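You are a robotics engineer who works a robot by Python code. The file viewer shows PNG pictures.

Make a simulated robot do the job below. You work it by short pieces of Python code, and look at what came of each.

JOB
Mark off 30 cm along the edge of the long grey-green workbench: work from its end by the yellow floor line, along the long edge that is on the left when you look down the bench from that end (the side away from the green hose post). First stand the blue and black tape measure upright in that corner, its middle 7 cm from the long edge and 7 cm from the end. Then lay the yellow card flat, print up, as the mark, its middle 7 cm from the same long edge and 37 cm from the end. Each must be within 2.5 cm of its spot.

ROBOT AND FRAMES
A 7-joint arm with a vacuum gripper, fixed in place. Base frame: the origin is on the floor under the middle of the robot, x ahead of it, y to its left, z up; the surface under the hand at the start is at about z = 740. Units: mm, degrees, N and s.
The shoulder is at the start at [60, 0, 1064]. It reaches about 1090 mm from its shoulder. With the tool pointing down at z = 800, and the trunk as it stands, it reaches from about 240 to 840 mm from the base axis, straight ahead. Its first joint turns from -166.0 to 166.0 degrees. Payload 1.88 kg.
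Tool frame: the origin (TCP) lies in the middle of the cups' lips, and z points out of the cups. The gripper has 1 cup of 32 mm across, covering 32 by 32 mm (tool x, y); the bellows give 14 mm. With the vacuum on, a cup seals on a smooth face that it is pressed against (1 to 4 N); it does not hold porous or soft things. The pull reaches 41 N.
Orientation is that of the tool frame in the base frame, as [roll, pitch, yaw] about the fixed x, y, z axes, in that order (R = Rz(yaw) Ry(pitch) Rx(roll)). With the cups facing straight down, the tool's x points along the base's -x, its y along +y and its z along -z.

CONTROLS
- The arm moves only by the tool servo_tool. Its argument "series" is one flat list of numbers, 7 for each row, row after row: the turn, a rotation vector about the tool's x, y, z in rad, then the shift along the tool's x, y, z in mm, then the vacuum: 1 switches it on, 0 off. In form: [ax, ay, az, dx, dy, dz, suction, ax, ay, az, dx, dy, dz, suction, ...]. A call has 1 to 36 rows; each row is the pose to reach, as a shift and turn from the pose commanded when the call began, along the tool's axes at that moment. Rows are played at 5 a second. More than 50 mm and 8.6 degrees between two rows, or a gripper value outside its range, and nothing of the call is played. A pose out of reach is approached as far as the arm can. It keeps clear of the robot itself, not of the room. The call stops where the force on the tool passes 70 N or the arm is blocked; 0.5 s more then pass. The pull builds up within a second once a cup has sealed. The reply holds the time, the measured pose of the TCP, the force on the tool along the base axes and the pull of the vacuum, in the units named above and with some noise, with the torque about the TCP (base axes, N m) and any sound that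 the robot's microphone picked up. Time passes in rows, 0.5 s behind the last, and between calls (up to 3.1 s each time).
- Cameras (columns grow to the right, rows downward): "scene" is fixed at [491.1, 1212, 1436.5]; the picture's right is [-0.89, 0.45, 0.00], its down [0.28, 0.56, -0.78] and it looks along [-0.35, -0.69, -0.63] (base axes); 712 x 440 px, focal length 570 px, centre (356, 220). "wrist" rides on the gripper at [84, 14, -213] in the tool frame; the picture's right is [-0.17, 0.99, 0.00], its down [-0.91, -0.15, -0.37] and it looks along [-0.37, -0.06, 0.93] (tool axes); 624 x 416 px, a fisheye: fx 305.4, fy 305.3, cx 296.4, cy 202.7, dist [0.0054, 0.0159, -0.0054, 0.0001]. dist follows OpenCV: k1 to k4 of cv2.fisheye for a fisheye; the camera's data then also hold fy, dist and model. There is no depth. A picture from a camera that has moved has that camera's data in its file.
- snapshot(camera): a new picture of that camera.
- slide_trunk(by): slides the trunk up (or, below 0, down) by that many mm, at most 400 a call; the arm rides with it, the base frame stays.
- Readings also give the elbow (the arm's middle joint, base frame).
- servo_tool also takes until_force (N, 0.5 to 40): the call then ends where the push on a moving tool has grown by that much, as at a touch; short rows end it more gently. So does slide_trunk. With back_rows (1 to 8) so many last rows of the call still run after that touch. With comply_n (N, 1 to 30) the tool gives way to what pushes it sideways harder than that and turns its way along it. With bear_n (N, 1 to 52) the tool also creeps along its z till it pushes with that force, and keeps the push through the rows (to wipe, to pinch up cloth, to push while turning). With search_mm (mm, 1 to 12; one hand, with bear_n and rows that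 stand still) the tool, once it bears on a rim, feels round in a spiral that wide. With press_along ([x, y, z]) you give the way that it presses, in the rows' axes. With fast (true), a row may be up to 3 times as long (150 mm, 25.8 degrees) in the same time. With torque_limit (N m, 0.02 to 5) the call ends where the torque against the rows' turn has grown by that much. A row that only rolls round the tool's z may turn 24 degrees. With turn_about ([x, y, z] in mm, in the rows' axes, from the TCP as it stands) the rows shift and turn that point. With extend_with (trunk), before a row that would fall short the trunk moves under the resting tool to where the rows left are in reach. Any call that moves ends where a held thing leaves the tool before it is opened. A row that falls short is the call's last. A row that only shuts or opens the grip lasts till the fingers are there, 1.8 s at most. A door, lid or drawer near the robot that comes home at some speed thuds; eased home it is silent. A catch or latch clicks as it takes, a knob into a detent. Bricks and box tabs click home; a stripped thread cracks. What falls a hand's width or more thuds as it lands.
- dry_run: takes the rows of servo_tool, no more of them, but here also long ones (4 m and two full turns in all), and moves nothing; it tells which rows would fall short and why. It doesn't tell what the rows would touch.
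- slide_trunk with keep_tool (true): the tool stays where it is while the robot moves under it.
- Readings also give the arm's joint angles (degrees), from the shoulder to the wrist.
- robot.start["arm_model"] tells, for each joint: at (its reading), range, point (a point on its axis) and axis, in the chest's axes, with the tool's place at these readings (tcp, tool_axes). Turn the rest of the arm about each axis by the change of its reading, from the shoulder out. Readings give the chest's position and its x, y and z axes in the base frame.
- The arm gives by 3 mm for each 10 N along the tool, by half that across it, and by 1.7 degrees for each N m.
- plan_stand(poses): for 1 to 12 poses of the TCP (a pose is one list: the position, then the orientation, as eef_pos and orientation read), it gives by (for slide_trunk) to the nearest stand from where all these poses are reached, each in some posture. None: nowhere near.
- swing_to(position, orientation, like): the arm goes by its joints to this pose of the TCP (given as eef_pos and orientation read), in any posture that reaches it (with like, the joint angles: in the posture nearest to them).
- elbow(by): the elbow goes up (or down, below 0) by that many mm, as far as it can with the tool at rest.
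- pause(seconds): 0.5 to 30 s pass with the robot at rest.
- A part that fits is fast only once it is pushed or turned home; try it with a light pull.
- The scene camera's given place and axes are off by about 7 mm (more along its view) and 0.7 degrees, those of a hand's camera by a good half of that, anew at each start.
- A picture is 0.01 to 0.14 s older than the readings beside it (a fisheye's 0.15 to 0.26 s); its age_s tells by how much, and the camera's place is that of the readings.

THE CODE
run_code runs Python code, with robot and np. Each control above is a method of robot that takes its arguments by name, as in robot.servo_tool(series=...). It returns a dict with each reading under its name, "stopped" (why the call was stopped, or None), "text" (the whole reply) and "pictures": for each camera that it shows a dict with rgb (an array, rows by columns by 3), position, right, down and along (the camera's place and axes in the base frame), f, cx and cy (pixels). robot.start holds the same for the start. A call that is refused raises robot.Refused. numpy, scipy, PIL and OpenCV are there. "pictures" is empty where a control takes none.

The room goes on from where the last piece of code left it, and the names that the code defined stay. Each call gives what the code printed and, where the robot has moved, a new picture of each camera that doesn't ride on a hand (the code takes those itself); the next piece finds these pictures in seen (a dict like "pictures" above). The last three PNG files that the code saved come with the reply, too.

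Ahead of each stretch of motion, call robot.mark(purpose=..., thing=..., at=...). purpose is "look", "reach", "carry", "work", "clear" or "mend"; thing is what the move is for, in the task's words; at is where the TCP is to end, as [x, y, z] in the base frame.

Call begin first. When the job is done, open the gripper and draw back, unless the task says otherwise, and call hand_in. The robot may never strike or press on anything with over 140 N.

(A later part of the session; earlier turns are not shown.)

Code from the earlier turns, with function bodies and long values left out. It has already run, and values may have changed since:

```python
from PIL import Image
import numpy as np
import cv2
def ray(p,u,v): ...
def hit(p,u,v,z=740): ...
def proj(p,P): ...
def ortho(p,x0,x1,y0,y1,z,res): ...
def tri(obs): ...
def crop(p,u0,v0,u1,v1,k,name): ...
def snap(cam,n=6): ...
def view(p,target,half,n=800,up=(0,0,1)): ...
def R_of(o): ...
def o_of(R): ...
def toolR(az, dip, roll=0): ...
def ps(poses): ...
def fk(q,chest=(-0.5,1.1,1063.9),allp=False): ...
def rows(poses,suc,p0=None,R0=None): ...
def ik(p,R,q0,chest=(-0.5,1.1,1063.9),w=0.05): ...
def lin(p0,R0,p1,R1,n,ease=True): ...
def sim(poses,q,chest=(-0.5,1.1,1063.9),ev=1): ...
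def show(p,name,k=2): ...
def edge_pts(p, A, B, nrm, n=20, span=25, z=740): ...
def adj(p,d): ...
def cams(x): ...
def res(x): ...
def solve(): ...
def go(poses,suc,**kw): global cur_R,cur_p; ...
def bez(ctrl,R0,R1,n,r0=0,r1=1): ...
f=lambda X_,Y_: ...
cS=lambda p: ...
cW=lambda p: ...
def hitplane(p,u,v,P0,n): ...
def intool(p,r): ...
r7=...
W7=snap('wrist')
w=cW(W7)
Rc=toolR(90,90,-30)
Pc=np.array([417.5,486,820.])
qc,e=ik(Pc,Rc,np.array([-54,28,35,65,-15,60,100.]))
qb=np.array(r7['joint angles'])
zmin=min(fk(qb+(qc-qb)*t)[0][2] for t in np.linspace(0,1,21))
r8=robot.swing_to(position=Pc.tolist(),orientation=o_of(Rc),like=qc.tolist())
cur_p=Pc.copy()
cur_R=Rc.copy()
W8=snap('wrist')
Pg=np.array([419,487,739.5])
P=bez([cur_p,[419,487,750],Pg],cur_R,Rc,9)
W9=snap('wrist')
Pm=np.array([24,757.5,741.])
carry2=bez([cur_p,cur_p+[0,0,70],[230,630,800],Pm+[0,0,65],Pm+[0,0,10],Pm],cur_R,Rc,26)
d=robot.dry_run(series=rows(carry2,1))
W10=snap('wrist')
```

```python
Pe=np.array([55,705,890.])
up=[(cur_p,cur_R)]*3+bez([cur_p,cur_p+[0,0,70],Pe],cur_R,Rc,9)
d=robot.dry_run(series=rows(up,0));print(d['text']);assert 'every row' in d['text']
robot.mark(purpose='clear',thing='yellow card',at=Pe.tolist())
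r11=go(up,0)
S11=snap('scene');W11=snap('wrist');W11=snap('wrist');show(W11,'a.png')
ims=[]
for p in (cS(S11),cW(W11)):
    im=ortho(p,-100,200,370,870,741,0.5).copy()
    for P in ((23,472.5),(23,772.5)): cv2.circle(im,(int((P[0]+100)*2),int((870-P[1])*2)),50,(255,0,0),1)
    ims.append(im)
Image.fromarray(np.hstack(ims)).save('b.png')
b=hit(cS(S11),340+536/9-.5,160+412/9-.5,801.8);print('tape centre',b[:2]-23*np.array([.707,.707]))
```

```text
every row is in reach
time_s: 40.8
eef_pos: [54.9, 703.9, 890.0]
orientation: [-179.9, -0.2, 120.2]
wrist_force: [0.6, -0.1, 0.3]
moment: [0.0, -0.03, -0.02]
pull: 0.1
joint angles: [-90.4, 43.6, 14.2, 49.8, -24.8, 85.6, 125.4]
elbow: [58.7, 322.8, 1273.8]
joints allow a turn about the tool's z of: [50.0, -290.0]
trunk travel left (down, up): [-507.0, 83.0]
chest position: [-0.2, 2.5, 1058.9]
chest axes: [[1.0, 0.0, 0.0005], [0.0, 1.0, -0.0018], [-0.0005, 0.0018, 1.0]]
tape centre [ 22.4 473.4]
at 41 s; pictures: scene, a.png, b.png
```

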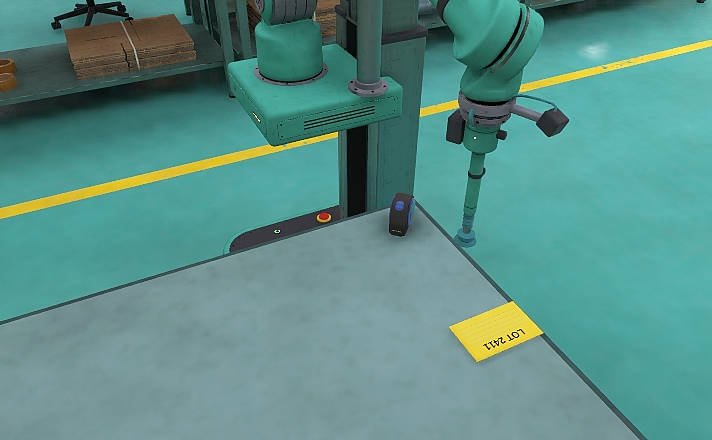

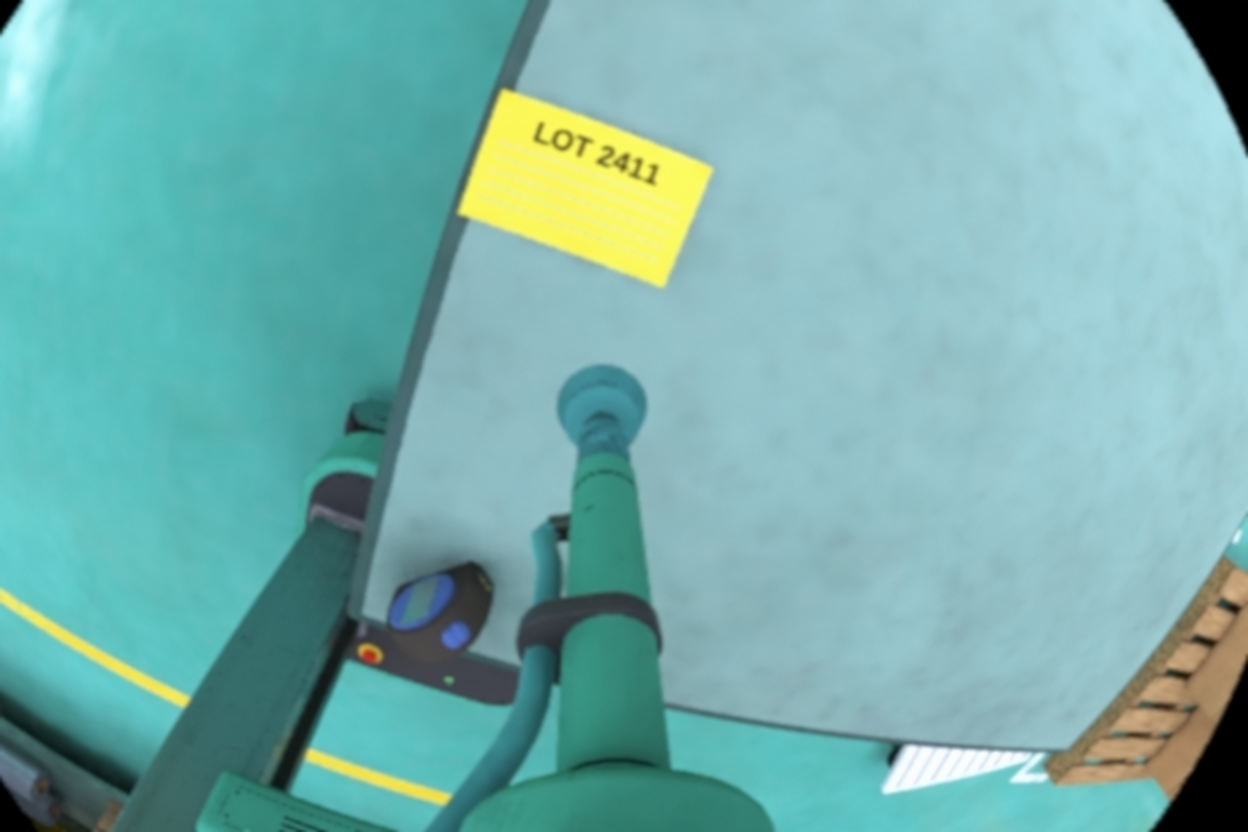

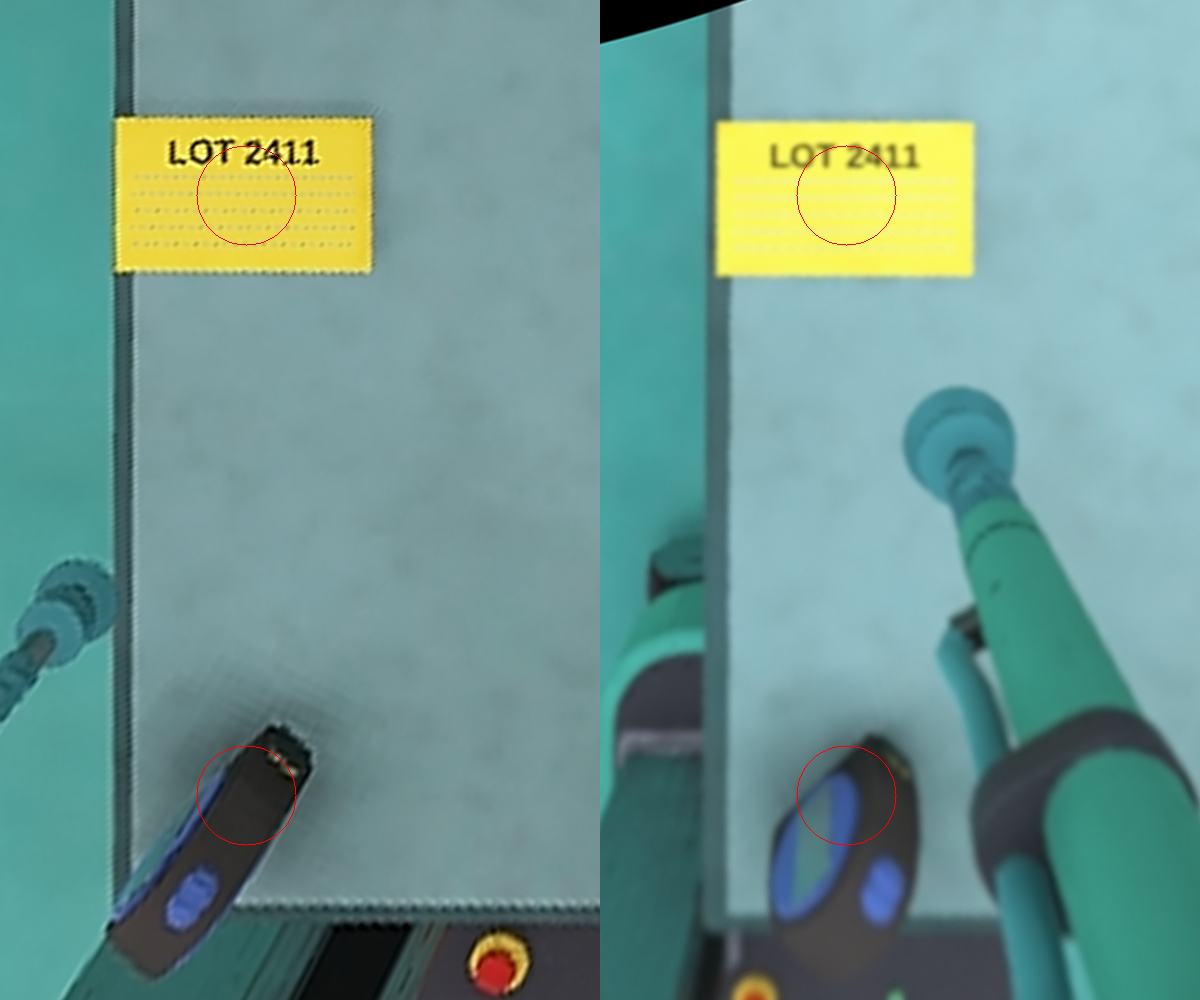

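Request:
hand_in()

```text
Handed in.
```

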